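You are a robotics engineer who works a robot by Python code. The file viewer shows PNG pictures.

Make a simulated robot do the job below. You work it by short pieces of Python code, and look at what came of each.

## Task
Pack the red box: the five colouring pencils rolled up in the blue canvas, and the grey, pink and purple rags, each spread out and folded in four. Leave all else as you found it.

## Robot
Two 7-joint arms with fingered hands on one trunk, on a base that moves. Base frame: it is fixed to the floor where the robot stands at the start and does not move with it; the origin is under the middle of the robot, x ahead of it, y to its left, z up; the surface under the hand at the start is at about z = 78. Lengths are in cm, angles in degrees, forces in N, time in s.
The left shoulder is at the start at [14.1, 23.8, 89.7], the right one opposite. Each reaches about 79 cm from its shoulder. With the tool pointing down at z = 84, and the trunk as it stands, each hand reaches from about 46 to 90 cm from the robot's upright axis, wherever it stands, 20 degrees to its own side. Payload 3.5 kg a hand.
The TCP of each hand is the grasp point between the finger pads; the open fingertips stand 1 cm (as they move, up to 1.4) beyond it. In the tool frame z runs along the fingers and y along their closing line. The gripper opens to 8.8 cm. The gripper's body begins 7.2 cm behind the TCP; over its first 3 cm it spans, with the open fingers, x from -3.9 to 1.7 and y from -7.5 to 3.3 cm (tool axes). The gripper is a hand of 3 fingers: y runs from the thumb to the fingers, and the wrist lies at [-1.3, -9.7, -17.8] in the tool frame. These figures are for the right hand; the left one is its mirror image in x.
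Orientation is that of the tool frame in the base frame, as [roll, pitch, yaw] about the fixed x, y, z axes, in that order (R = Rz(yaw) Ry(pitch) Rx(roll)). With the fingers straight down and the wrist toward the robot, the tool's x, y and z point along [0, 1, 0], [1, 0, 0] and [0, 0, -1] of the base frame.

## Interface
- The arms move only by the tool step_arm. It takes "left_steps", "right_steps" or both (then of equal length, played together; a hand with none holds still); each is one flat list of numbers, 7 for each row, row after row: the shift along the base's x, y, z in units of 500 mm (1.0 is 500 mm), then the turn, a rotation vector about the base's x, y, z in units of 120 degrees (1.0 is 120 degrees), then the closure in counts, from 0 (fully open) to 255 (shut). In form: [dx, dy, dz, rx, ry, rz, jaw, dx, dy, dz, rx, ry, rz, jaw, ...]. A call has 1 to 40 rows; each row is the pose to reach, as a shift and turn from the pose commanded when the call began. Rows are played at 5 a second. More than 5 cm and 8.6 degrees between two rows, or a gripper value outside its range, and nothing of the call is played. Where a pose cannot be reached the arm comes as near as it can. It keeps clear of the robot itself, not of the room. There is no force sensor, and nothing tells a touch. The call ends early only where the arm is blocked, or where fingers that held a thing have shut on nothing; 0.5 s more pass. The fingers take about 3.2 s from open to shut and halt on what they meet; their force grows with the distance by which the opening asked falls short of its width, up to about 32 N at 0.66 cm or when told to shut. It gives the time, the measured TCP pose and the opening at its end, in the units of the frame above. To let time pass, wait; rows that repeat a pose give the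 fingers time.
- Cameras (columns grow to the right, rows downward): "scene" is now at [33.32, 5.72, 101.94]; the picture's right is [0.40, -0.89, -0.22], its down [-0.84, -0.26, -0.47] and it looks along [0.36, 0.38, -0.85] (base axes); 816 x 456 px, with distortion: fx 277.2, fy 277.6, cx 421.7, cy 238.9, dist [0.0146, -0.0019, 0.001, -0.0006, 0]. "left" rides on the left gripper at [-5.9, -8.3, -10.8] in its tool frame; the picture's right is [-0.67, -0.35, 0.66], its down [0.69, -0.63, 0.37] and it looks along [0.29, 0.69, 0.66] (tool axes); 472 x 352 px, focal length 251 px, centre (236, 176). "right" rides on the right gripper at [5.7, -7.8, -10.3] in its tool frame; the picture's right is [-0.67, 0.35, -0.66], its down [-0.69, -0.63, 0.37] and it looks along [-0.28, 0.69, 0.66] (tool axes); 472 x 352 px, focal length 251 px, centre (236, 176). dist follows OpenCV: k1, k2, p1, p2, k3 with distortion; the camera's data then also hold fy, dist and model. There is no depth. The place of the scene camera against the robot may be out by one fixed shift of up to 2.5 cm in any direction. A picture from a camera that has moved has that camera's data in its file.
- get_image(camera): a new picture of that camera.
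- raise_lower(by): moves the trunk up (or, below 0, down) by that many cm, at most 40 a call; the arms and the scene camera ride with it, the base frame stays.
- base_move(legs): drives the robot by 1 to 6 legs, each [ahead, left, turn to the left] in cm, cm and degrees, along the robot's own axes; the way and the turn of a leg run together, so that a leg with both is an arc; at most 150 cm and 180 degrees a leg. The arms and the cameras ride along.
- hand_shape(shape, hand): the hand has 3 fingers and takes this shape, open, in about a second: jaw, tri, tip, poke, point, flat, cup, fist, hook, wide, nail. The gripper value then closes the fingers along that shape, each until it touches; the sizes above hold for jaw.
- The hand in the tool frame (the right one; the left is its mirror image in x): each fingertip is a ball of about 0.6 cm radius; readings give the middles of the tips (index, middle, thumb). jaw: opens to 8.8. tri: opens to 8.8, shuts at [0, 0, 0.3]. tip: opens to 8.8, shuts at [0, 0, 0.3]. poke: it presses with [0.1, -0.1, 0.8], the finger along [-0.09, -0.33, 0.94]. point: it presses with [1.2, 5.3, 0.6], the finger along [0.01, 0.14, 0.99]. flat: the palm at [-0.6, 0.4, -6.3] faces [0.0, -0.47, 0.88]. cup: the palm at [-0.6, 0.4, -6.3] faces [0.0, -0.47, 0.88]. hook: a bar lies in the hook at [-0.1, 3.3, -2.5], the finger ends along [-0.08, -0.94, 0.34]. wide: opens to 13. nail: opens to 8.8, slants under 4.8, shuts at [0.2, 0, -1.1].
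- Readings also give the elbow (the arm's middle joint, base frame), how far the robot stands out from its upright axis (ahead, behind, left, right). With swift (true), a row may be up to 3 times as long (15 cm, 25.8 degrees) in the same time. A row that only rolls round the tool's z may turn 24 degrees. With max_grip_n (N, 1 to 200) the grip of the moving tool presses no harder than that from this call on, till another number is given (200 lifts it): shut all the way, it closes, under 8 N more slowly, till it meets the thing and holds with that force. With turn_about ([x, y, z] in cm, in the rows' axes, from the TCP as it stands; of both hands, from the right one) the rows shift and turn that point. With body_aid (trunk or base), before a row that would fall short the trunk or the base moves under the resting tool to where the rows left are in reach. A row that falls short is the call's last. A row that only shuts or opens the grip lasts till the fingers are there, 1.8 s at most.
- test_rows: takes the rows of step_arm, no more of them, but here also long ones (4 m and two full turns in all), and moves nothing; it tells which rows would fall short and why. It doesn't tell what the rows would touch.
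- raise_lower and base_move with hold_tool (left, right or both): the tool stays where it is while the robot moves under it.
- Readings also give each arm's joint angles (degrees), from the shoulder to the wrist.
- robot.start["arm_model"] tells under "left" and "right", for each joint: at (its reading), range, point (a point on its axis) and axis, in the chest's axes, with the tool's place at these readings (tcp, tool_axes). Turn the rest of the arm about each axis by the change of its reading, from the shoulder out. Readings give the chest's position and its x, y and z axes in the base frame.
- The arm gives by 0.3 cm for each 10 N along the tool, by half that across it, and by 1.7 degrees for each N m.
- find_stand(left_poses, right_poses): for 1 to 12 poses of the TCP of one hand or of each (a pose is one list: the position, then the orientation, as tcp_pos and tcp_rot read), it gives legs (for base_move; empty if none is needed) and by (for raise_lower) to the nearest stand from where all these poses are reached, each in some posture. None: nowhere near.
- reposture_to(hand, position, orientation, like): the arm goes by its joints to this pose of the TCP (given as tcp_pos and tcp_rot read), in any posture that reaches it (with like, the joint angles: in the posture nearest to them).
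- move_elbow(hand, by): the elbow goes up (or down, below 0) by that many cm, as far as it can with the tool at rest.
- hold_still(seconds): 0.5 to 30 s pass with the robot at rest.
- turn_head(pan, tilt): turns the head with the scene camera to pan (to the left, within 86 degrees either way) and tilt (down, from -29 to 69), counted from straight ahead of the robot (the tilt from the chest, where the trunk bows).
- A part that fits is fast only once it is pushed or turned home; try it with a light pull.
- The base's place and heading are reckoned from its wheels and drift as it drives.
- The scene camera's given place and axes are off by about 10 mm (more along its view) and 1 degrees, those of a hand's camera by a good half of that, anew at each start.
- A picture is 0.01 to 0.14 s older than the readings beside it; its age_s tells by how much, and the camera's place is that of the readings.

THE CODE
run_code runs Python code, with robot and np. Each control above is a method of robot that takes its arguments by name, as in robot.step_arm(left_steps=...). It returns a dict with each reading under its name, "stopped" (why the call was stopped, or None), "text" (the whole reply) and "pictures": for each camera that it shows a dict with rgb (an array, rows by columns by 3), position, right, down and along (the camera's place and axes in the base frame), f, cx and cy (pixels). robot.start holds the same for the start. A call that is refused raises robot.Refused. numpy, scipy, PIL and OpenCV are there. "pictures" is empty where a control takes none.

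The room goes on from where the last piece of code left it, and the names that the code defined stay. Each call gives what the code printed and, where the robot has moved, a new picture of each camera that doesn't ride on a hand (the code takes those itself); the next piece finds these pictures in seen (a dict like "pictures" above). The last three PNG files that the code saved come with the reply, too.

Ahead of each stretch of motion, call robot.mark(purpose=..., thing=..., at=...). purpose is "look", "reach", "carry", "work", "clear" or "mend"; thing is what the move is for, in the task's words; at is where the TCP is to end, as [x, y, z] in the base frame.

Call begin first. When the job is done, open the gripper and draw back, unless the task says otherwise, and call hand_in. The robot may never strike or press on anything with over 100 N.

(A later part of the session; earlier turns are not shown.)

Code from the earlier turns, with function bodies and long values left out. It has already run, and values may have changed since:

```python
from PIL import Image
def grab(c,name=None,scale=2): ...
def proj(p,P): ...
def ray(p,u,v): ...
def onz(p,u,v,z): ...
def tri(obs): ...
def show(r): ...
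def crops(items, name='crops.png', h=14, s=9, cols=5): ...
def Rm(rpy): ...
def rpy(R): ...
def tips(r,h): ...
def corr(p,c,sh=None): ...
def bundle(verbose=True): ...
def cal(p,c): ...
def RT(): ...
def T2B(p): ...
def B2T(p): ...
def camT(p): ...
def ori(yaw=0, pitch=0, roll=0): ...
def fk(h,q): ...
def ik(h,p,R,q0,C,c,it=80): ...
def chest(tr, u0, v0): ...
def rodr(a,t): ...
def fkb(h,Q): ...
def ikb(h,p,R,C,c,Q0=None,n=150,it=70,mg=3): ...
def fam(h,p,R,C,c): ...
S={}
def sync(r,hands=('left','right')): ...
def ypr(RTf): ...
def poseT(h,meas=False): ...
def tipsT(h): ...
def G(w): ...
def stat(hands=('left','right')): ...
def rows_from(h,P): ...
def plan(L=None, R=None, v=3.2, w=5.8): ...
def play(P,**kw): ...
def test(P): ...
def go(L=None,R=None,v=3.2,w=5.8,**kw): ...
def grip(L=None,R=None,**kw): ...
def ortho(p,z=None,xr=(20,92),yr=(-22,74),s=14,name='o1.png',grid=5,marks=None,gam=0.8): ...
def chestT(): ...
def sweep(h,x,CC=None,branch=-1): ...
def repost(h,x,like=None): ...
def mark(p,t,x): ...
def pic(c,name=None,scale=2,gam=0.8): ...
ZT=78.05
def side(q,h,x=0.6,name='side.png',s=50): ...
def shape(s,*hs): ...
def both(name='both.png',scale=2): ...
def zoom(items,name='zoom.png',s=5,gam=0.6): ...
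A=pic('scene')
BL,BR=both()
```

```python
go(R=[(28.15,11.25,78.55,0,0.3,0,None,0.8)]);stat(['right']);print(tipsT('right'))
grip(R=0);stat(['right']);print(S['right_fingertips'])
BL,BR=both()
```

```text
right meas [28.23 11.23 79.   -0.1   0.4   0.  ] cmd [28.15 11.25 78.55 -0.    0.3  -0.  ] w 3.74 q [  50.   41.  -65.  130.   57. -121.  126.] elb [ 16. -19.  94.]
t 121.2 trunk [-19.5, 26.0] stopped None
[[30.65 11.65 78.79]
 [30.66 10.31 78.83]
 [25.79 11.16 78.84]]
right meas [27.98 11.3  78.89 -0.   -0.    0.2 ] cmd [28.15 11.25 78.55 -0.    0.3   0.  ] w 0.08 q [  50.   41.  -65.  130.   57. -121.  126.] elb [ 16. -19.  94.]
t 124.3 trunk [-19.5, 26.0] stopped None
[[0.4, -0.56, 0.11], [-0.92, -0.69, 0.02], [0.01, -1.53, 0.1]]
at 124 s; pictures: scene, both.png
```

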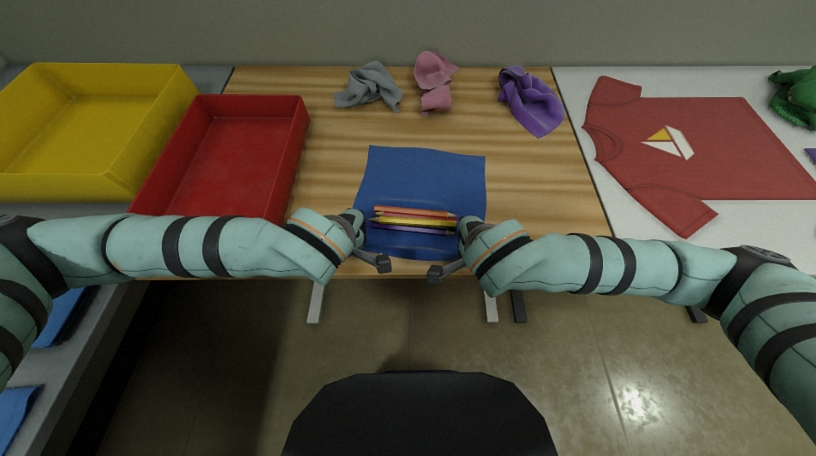

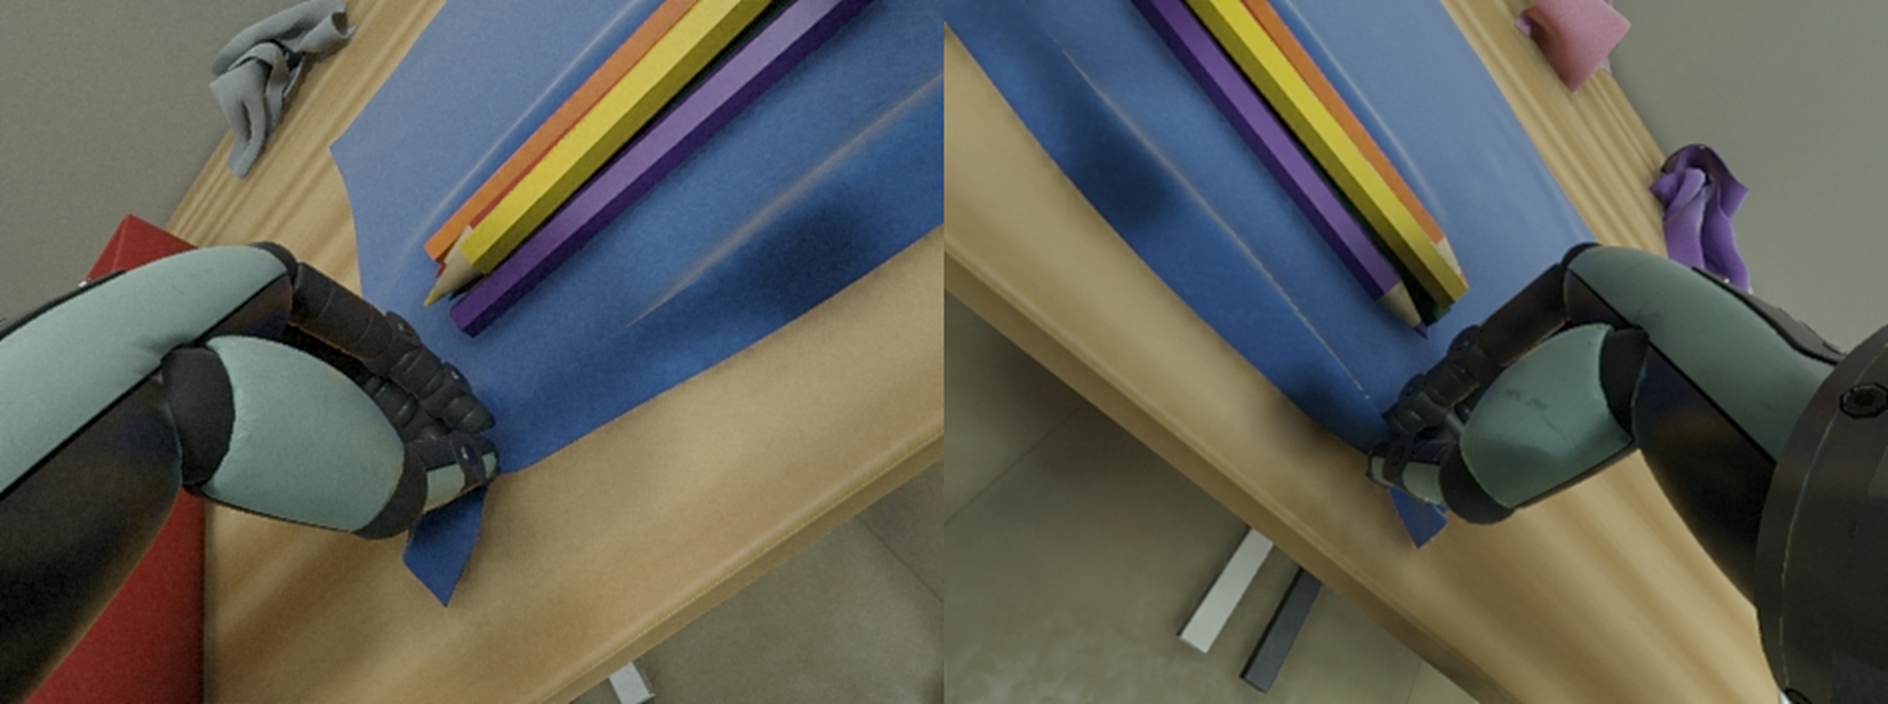

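```python
mark('work','near edge of the blue canvas',(36,11.2,82))
go(L=[(28.4,30.6,80.0,0,0,0,None,0.8),(27.6,30.7,81.3,0,-4,0,None,0.8)],R=[(28.0,11.25,80.0,0,0,0,None,0.8),(28.0,11.2,81.3,0,-4,0,None,0.8)]);stat();print(S['left_fingertips'],S['right_fingertips'])
BL,BR=both();A=pic('scene');ortho(A,z=ZT+.7,xr=(20,60),yr=(0,42),s=25,name='o2.png')
```

```text
left meas [27.67 30.74 81.18  0.11 -4.2   0.1 ] cmd [27.6 30.7 81.3 -0.  -4.  -0. ] w 0.39 q [  60.   51.  -70.  134.   68. -115.  130.] elb [ 18.  61. 100.]
right meas [28.06 11.23 81.06  0.01 -3.9   0.1 ] cmd [28.  11.2 81.3 -0.  -4.  -0. ] w 0.0 q [  52.   41.  -61.  131.   68. -126.  128.] elb [ 17. -18.  95.]
t 126.3 trunk [-19.5, 26.0] stopped None
[[-0.33, 0.8, 0.17], [0.91, 0.34, 0.15], [0.1, -0.13, 0.05]] [[0.45, -0.39, 0.06], [-0.91, -0.57, -0.02], [0.02, -1.26, 0.23]]
at 126 s; pictures: scene, both.png, o2.png
```

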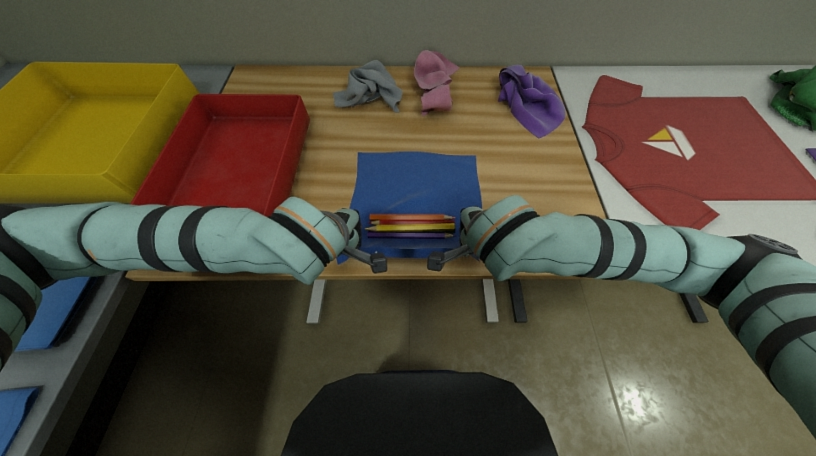

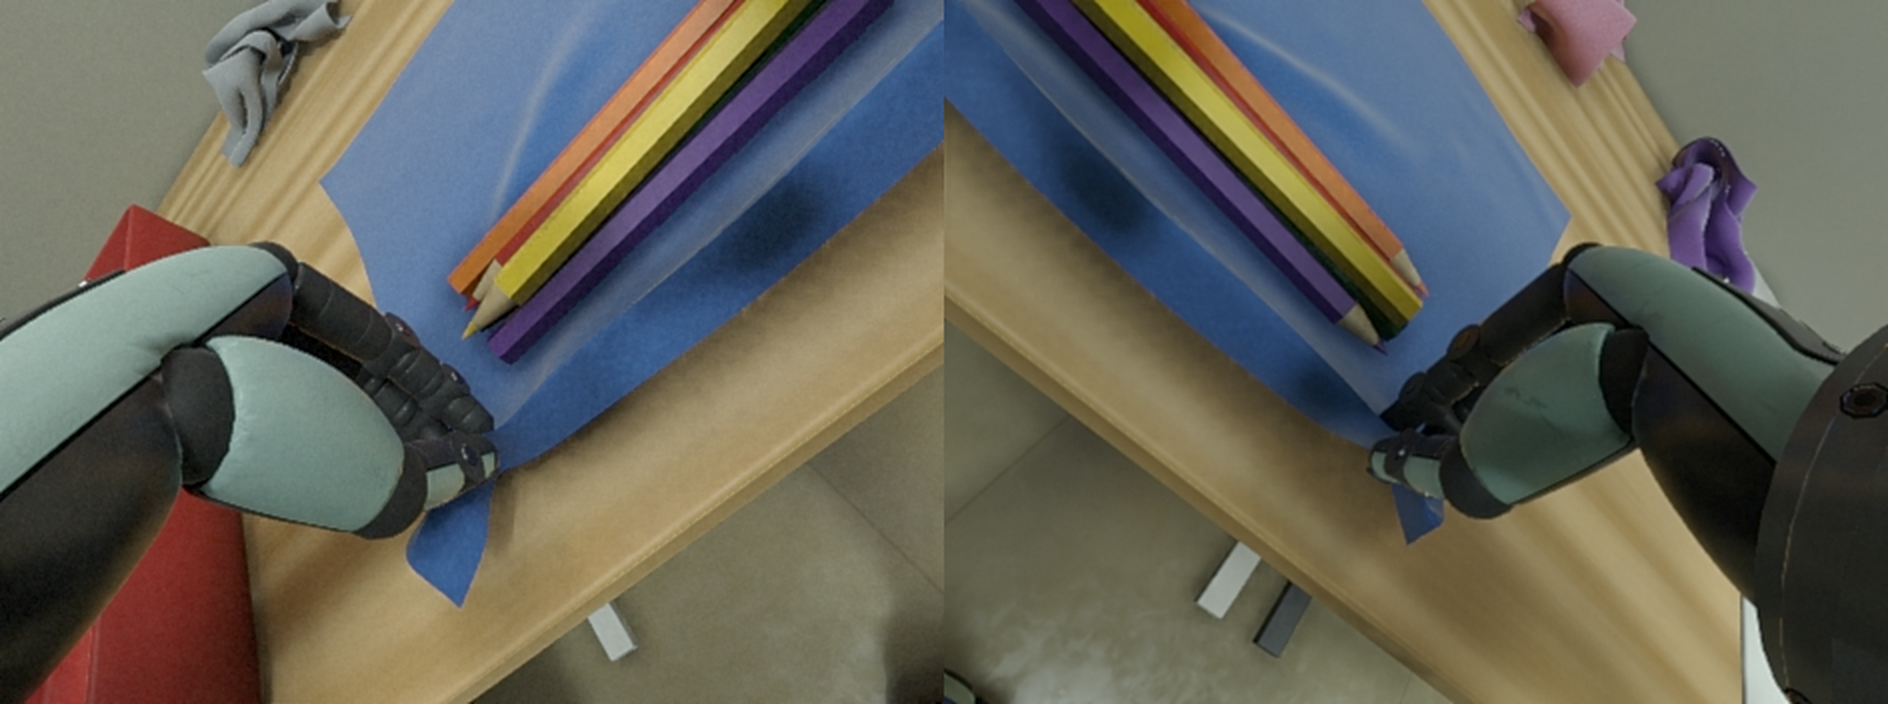

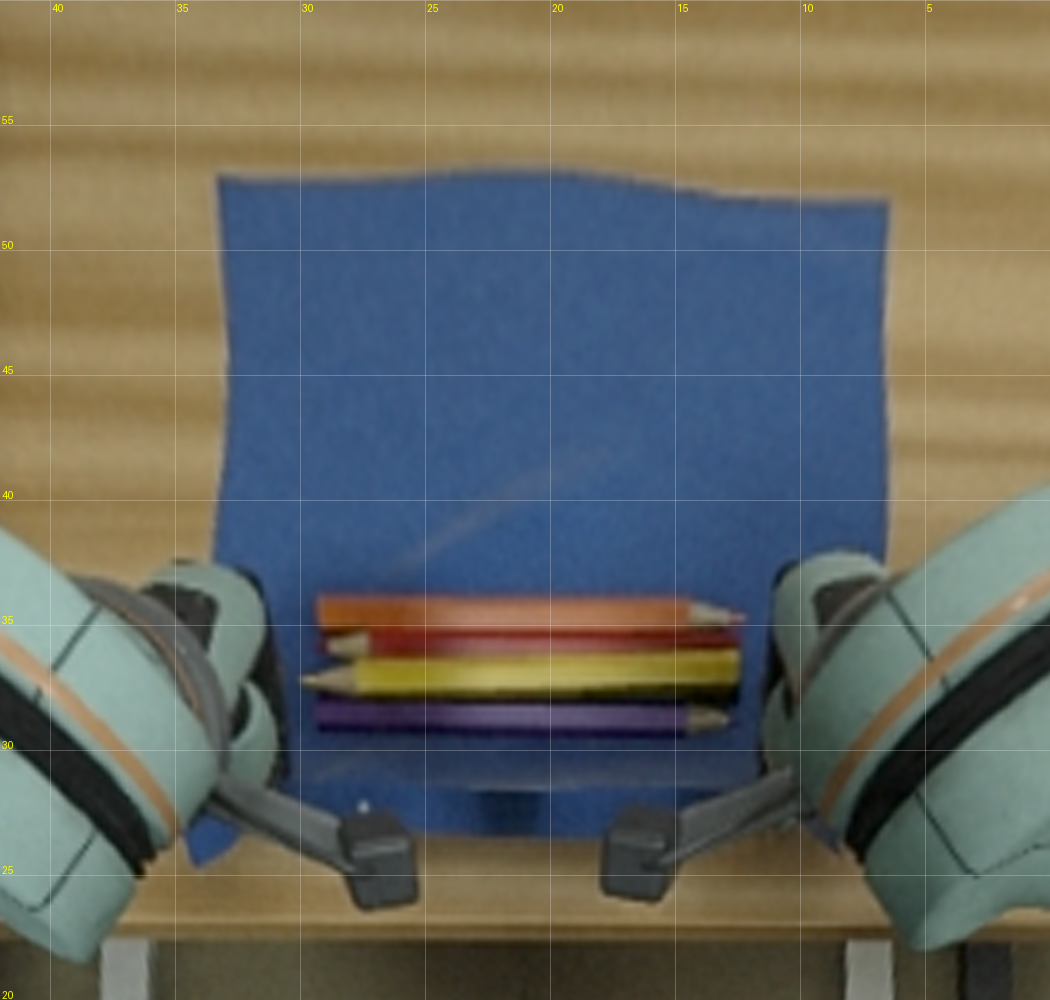

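```python
path=[(29.3,82.9,-9),(31.8,83.7,-15),(34.2,83.2,-20)]
P=plan(L=[(u-0.3,30.7,z,0,p,0) for u,z,p in path],R=[(u+0.6,11.2,z+.1,0,p,0) for u,z,p in path],v=1.0,w=4);t=test(P);print(t)
if t.startswith('every'):
    play(P);stat()
    BL,BR=both();A=pic('scene');ortho(A,z=ZT+.7,xr=(20,60),yr=(0,42),s=25,name='o2.png')
```

```text
every row is in reach
left fingertips at the last pose, as now bent (base frame): [[27.4, 37.0, 82.6], [26.8, 38.1, 82.8], [26.5, 37.2, 83.1]]
right fingertips at the last pose, as now bent (base frame): [[31.2, 18.7, 83.1], [31.3, 17.3, 83.3], [30.4, 18.0, 83.3]]
left meas [ 33.94  30.76  83.03   0.03 -19.9   -0.21] cmd [ 33.9  30.7  83.2  -0.  -20.    0. ] w 0.39 q [  68.   49.  -62.  114.   90. -106.  109.] elb [ 21.  59. 103.]
right meas [ 34.87  11.22  82.96   0.07 -19.9    0.21] cmd [ 34.8  11.2  83.3  -0.  -20.    0. ] w 0.0 q [  62.   39.  -52.  109.   89. -119.  111.] elb [ 21. -16.  98.]
t 128.5 trunk [-19.5, 26.0] stopped None
at 129 s; pictures: scene, both.png, o2.png
```

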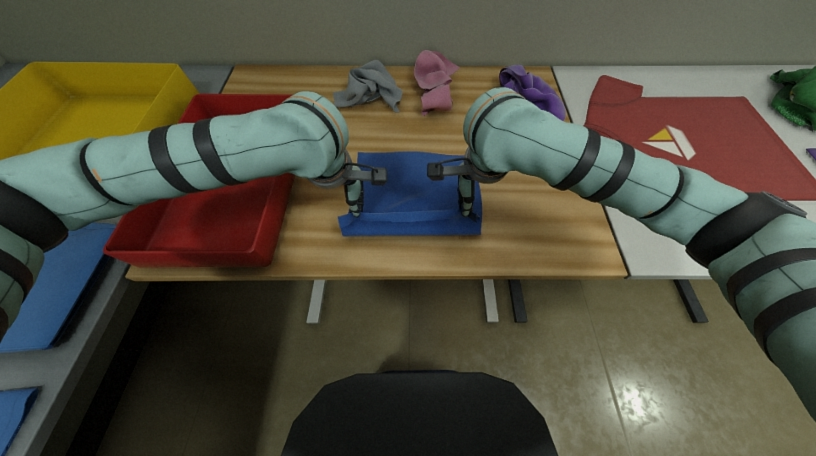

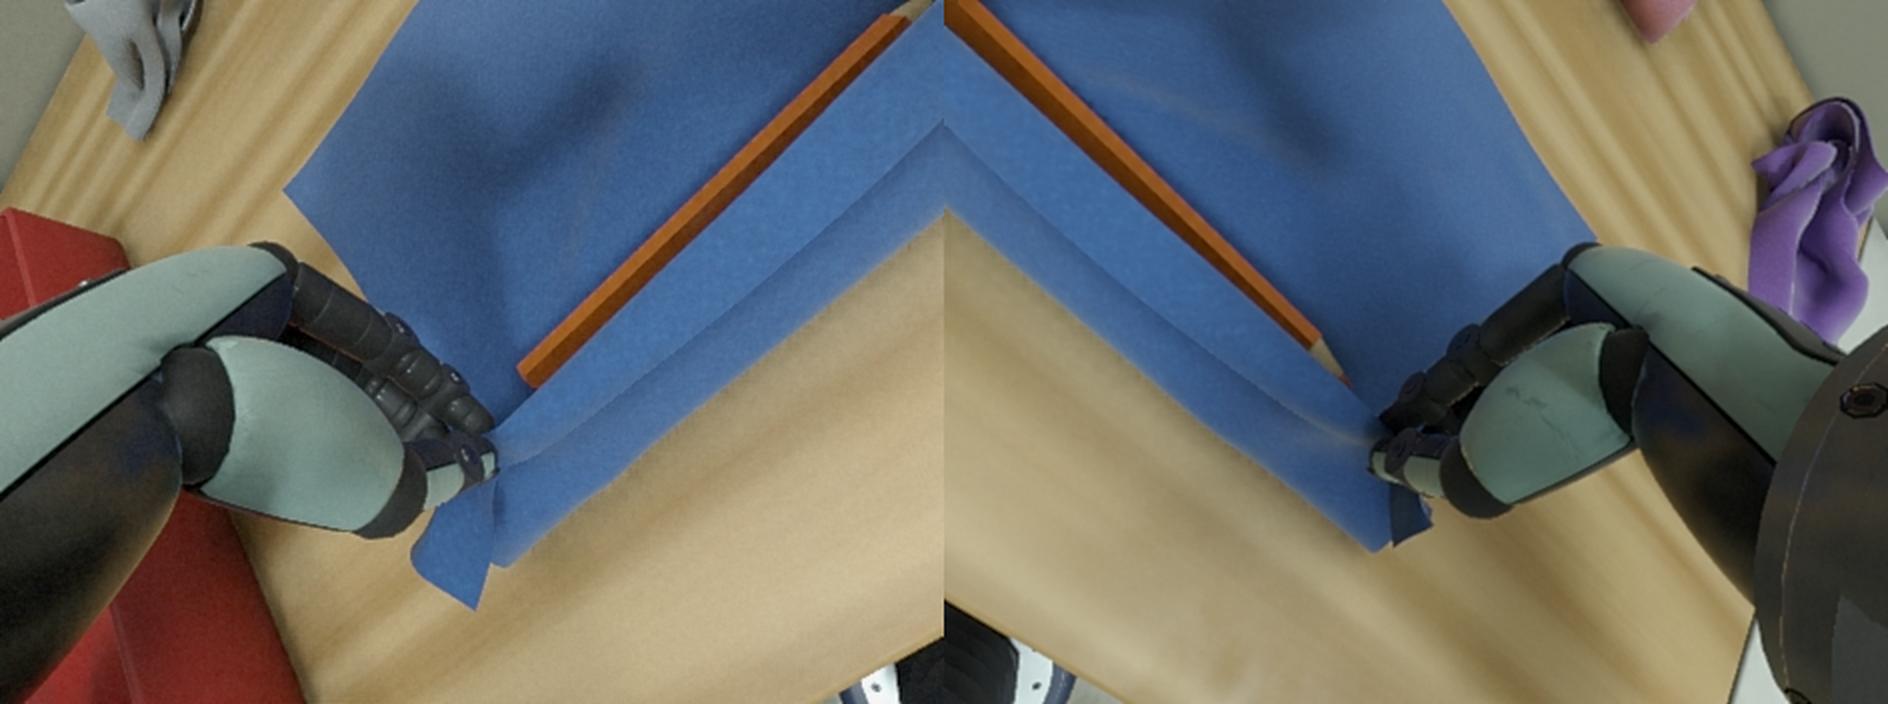

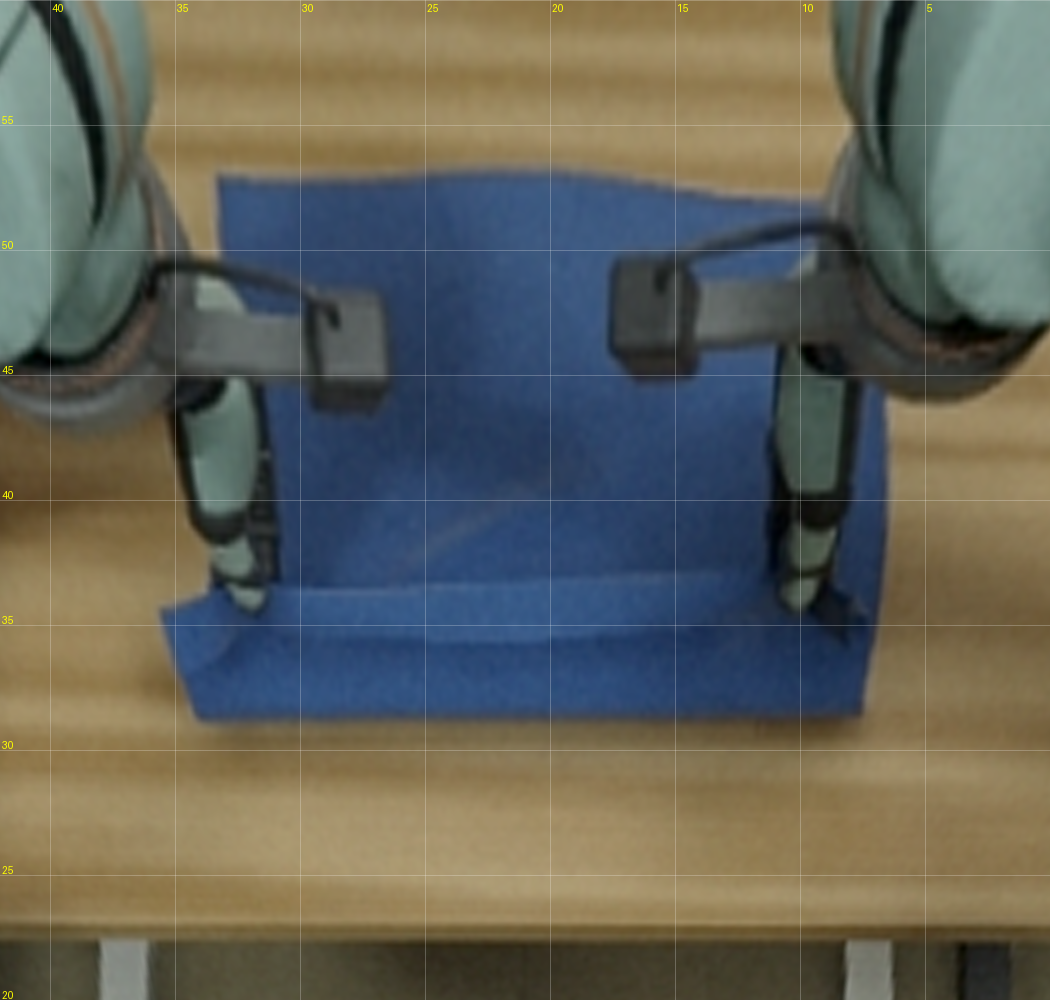

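```python
path=[(35.3,82.3,-22),(36.1,81.2,-24)]
go(L=[(u-0.3,30.7,z,0,p,0) for u,z,p in path],R=[(u+0.5,11.2,z+.1,0,p,0) for u,z,p in path],v=0.7,w=4);stat()
BL,BR=both();A=pic('scene');ortho(A,z=ZT+.7,xr=(20,60),yr=(0,42),s=25,name='o2.png')
a=ortho(BL,z=78.8,xr=(27,45),yr=(18,38),s=35,name='oL.png');b=ortho(BR,z=78.8,xr=(27,45),yr=(3,23),s=35,name='oR.png')
def cat(names,out):
    ims=[Image.open(n) for n in names];I=Image.new('RGB',(sum(i.width for i in ims),max(i.height for i in ims)));x=0
    for i in ims:I.paste(i,(x,0));x+=i.width
    I.save(out)
    import os
    for n in names: os.remove(n)
cat(['oL.png','oR.png'],'o1.png')
```

```text
left meas [ 35.83  30.77  81.07   0.01 -24.    -0.22] cmd [ 35.8  30.7  81.2   0.  -24.    0. ] w 0.35 q [  68.   46.  -62.  104.   91. -103.  102.] elb [ 21.  58. 102.]
right meas [ 36.62  11.17  81.     0.14 -23.9    0.11] cmd [ 36.6  11.2  81.3   0.  -24.    0. ] w 0.0 q [  62.   36.  -51.  100.   89. -116.  104.] elb [ 21. -15.  98.]
t 129.9 trunk [-19.5, 26.0] stopped None
at 130 s; pictures: scene, both.png, o2.png, o1.png
```

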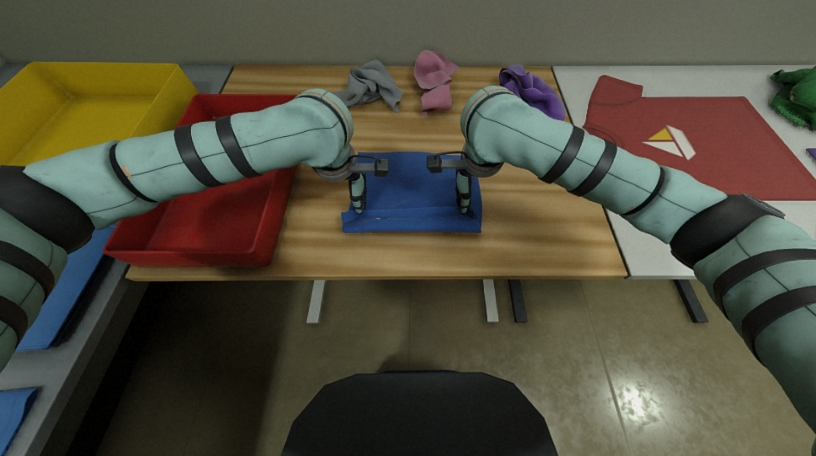

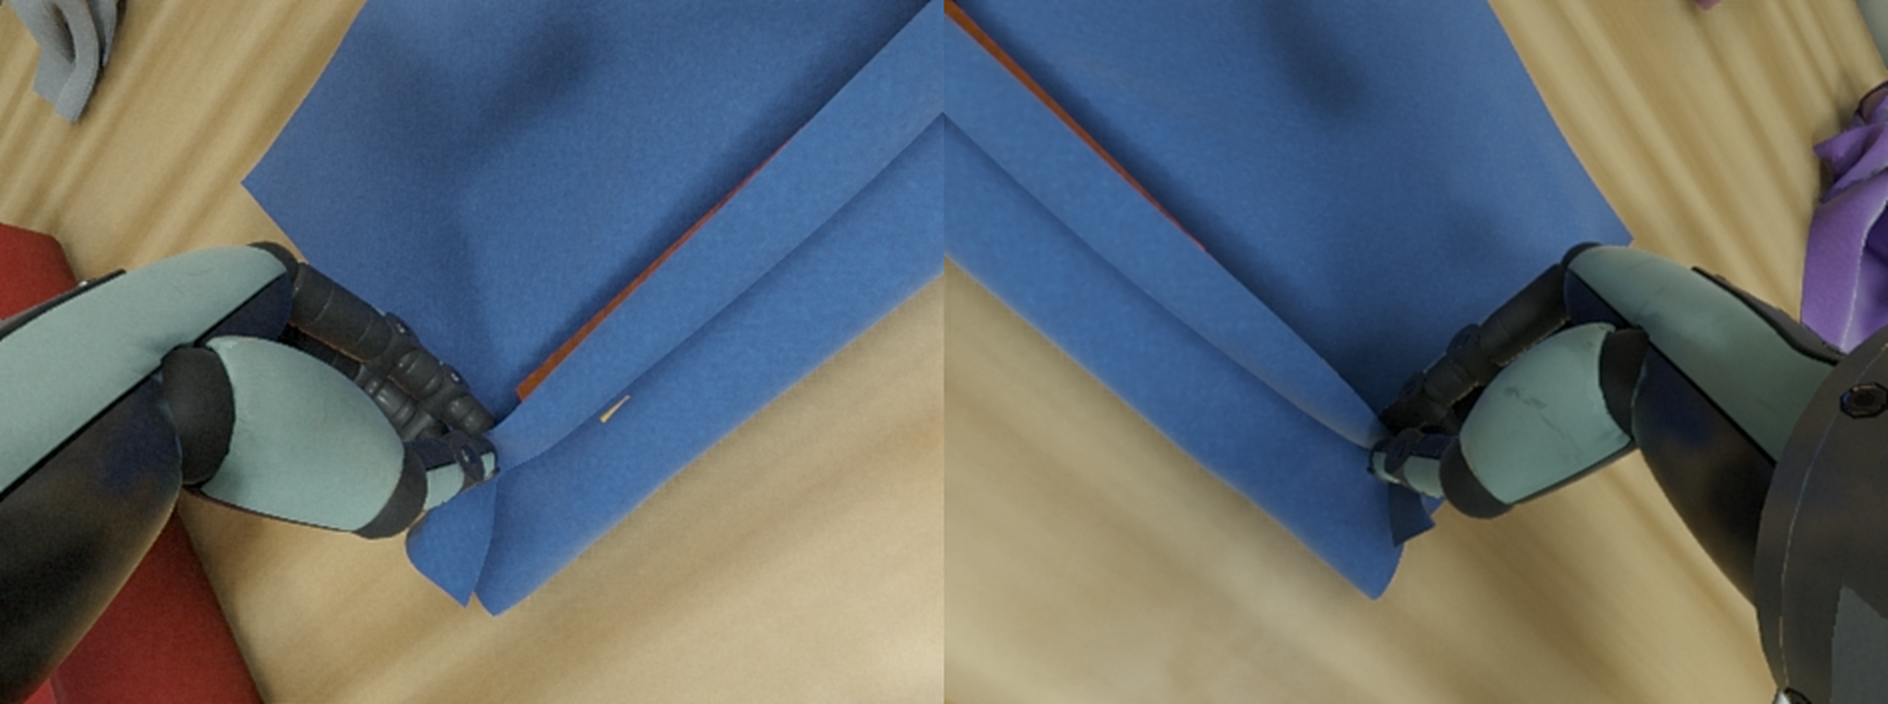

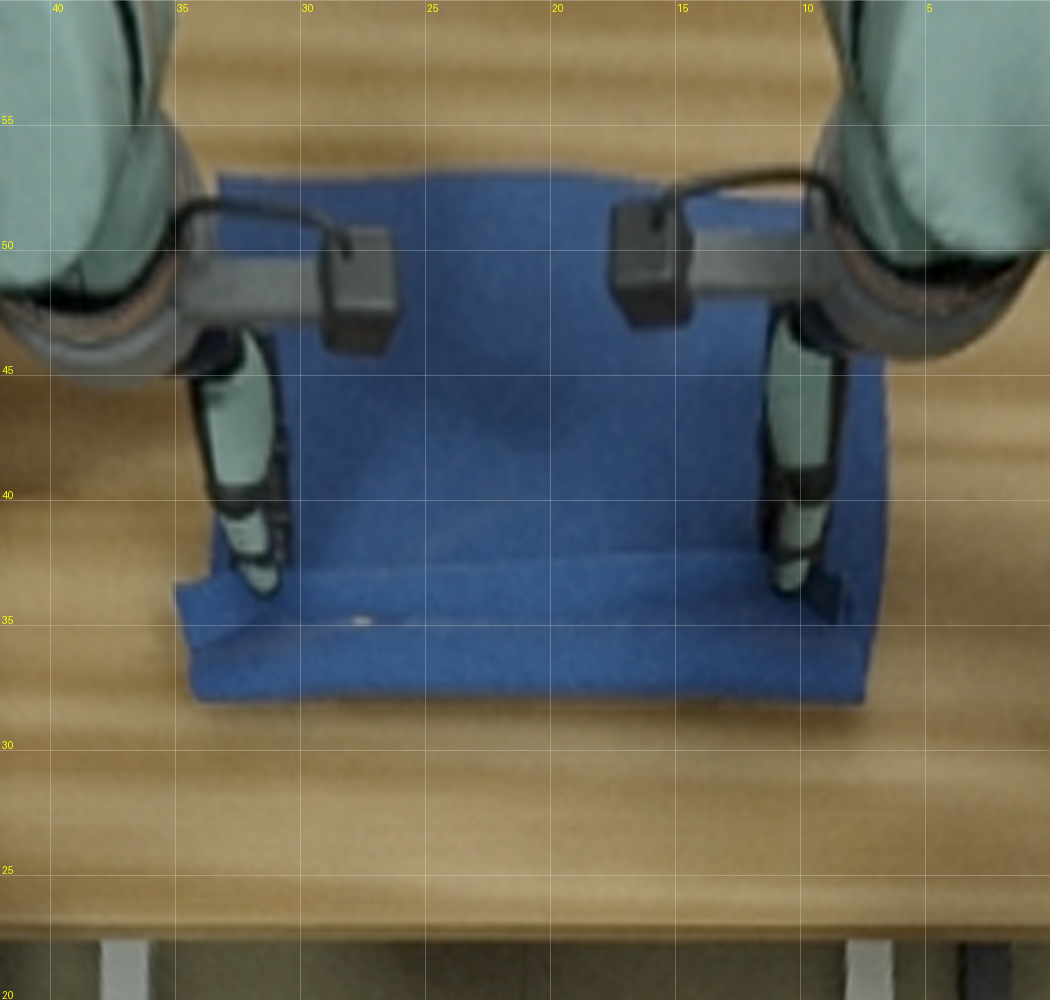

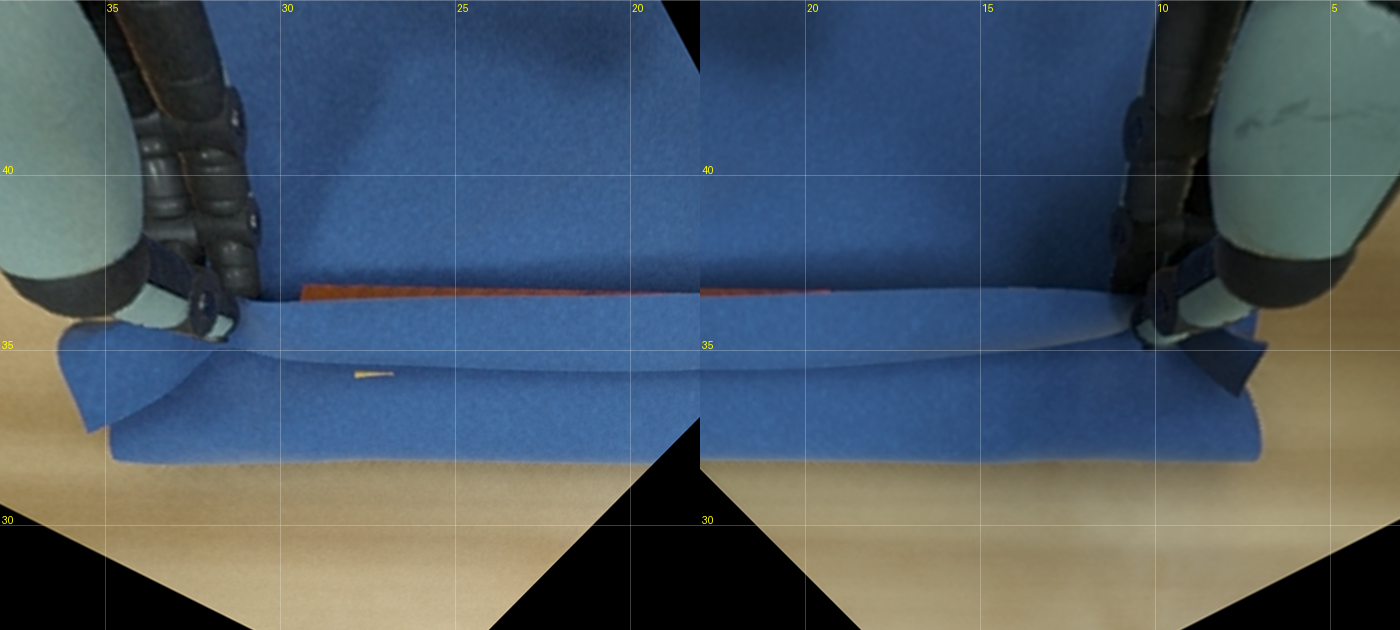

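```python
go(L=[(36.9,30.7,80.8,0,-24,0,2.0)],R=[(37.1,11.2,81.0,0,-24,0,2.0)]);stat()
BL,BR=both()
def o2h(z=78.8,xr=(27,45),yl=(18,38),yr=(3,23),s=35,name='o1.png'):
    ortho(BL,z=z,xr=xr,yr=yl,s=s,name='oL.png',marks=list(tipsT('left')));ortho(BR,z=z,xr=xr,yr=yr,s=s,name='oR.png',marks=list(tipsT('right')));cat(['oL.png','oR.png'],name)
o2h()
```

```text
left meas [ 36.94  30.77  80.66   0.01 -24.    -0.22] cmd [ 36.9  30.7  80.8   0.  -24.    0. ] w 1.95 q [  68.   45.  -62.  102.   90. -102.   99.] elb [ 21.  57. 102.]
right meas [ 37.13  11.19  80.68   0.14 -23.9    0.11] cmd [ 37.1  11.2  81.    0.  -24.    0. ] w 2.03 q [  62.   36.  -51.   99.   88. -116.  102.] elb [ 21. -15.  98.]
t 131.2 trunk [-19.5, 26.0] stopped None
at 131 s; pictures: scene, both.png, o1.png
```

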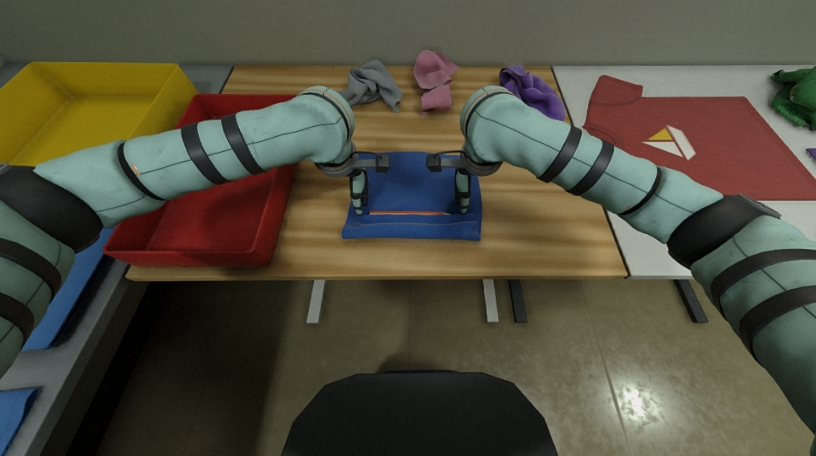

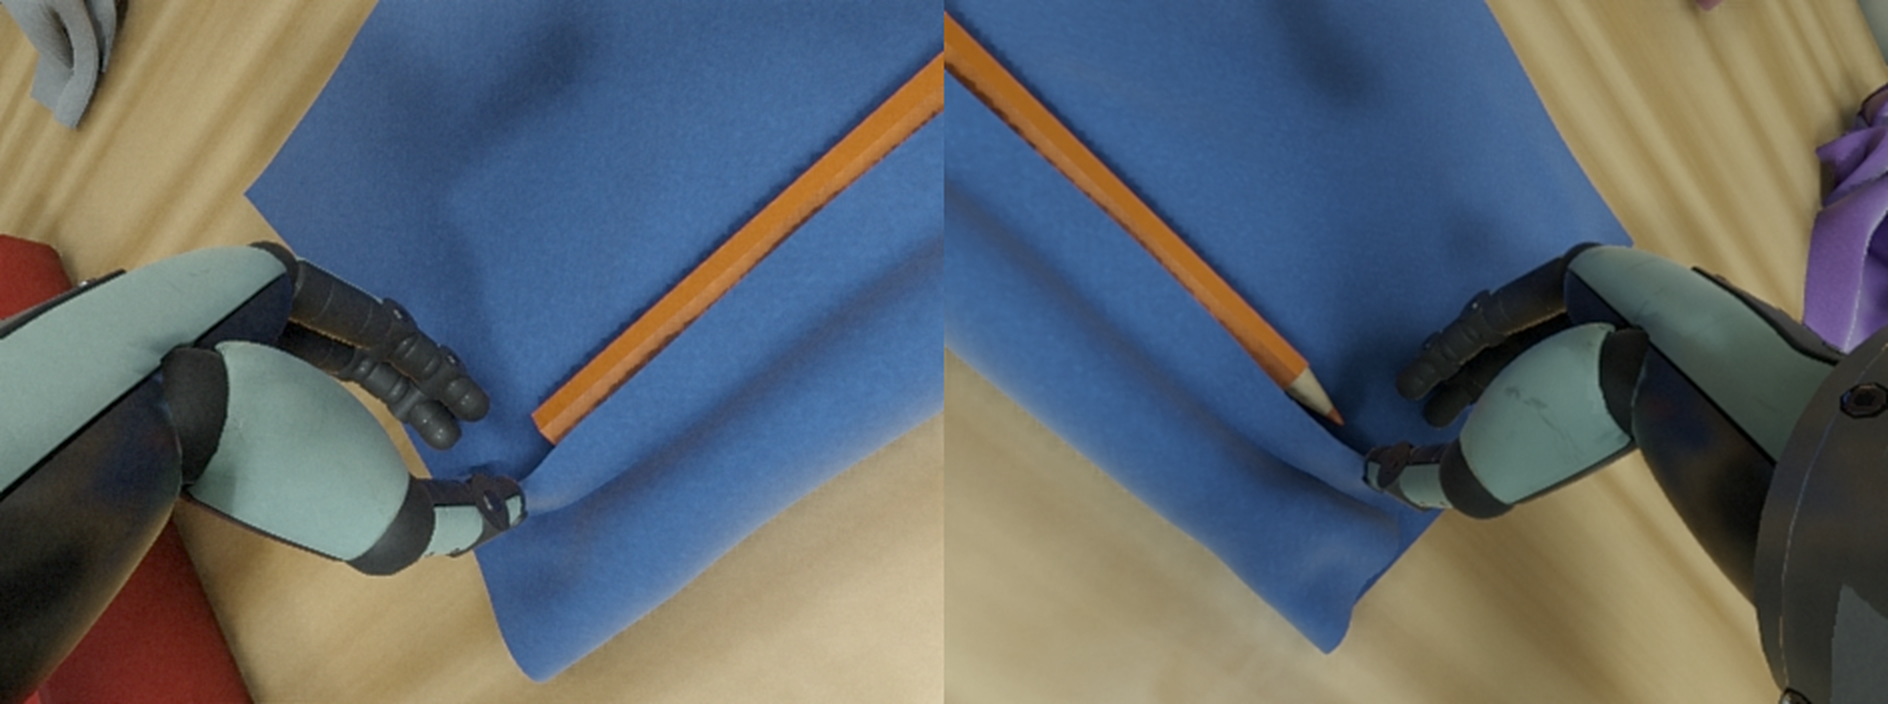

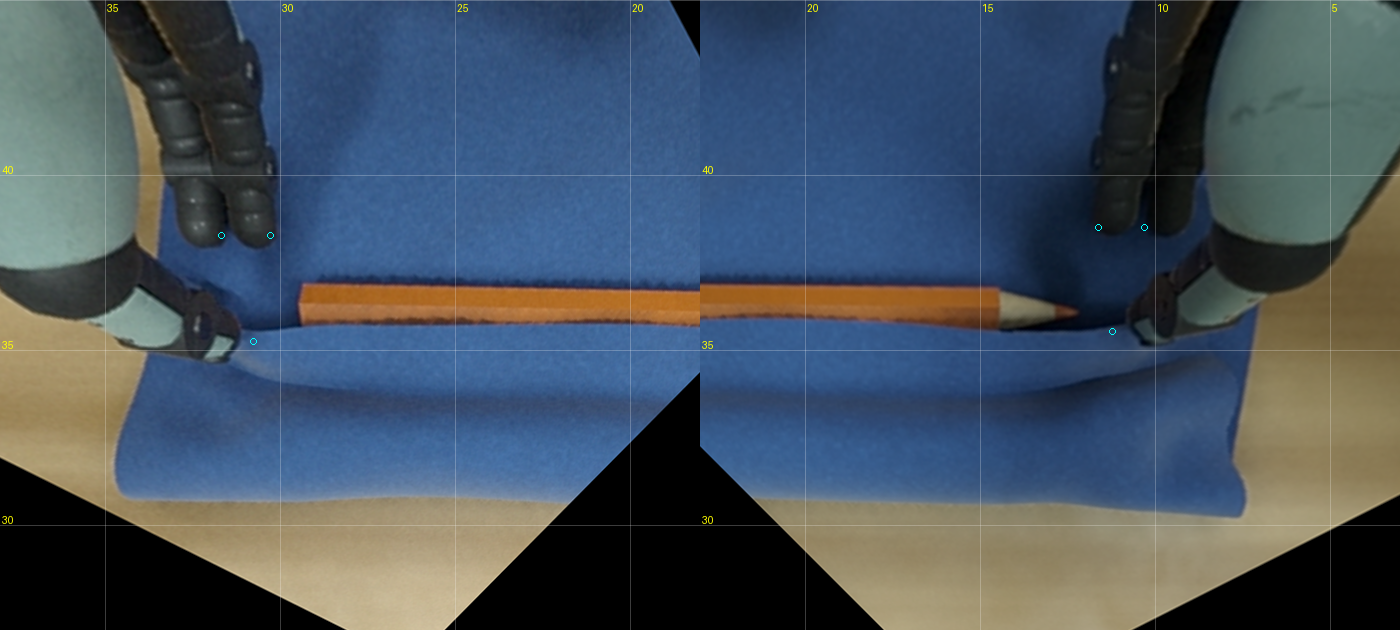

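```python
A=pic('scene')
zoom([(A,(330,165,495,250))],'z1.png',s=8,gam=0.6)
zoom([(BL,(170,150,400,352)),(BR,(60,130,290,340))],'z2.png',s=4)
print(tipsT('left'),tipsT('right'))
```

```text
[[38.29 30.28 79.75]
 [38.27 31.67 79.67]
 [35.24 30.76 81.08]] [[38.49 11.62 79.83]
 [38.5  10.29 79.74]
 [35.52 11.2  81.13]]
at 131 s; pictures: z1.png, z2.png
```

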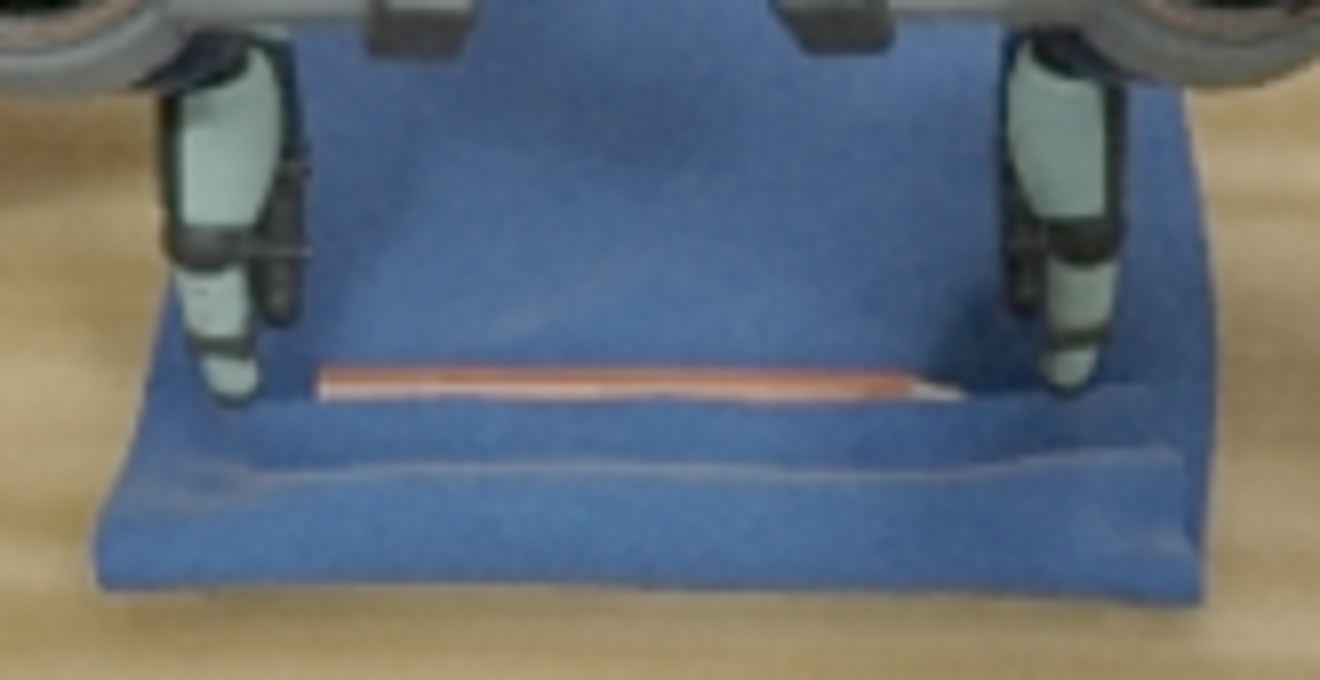

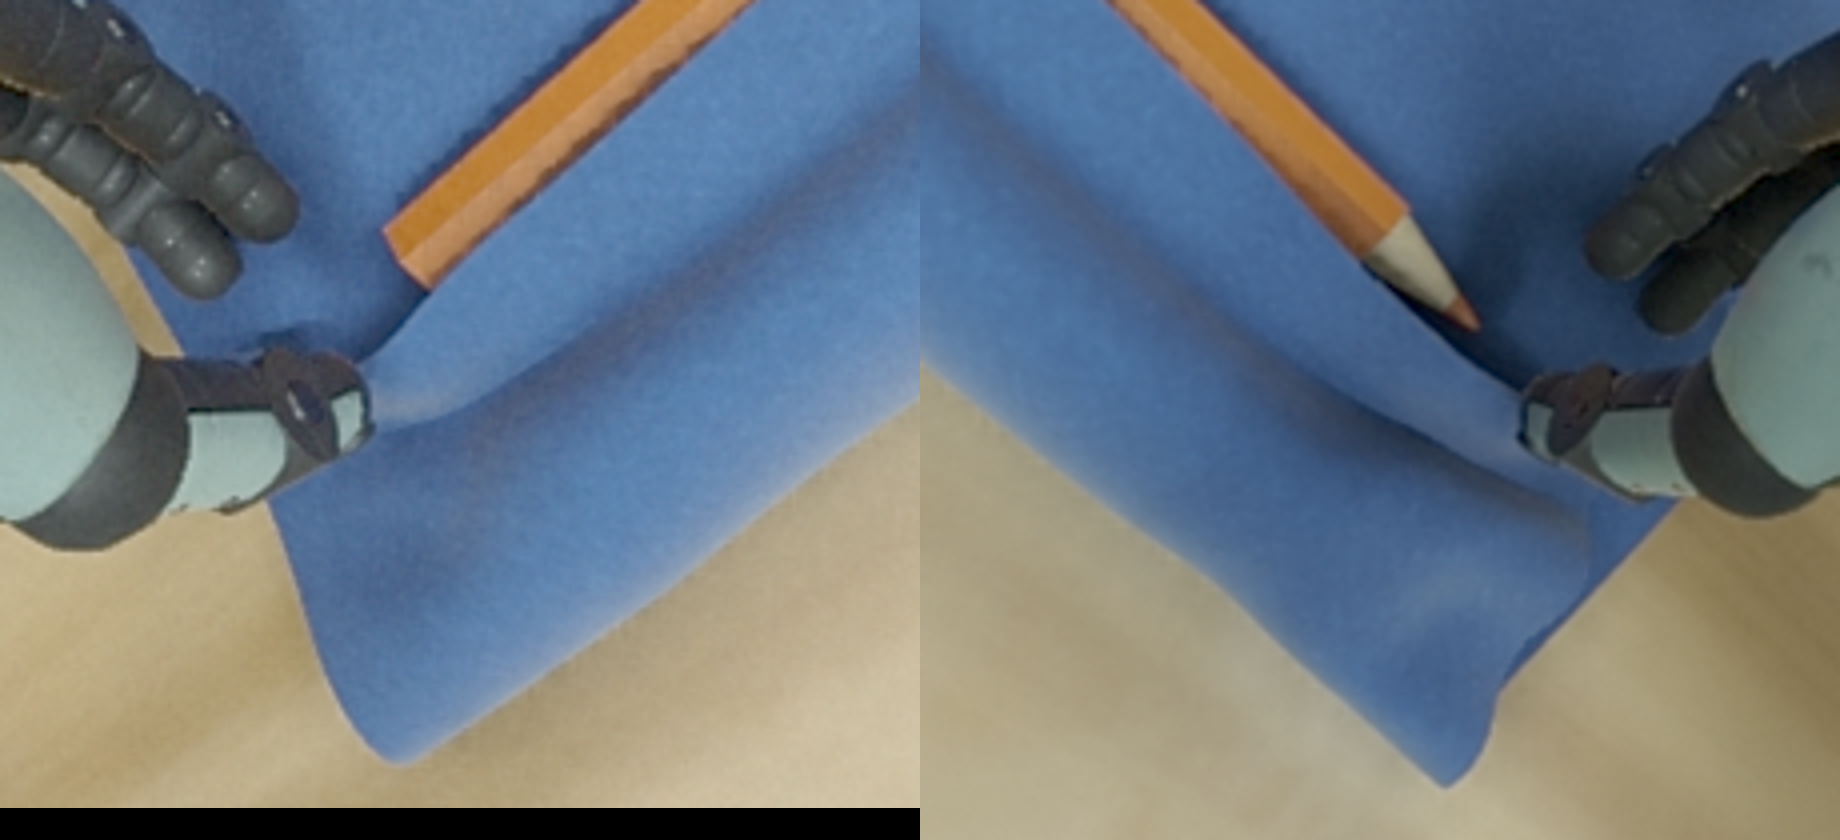

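```python
mark('reach','pencil bundle in the blue canvas',(33.7,20.5,79.3))
P=plan(R=[(36.6,11.4,83.2,0,-20,0,3.5),(33.9,17.5,84.5,0,0,0,7.4)]);t=test(P);print(t)
if t.startswith('every'):
    play(P);stat()
    BL,BR=both();A=pic('scene');zoom([(A,(330,145,495,250))],'z1.png',s=7,gam=0.6)
```

```text
every row is in reach
right fingertips at the last pose, as now bent (base frame): [[31.0, 25.1, 84.0], [31.3, 23.7, 84.0], [27.9, 23.9, 84.1]]
left meas [ 36.95  30.81  80.6    0.01 -24.    -0.22] cmd [ 36.9  30.7  80.8   0.  -24.    0. ] w 1.95 q [  68.   45.  -62.  101.   90. -102.   99.] elb [ 21.  57. 102.]
right meas [33.96 17.48 84.23 -0.1  -0.    0.1 ] cmd [33.9 17.5 84.5  0.  -0.   0. ] w 7.41 q [  63.   30.  -61.  117.   70. -126.  126.] elb [ 21. -12.  97.]
t 134.1 trunk [-19.5, 26.0] stopped None
at 134 s; pictures: scene, both.png, z1.png
```

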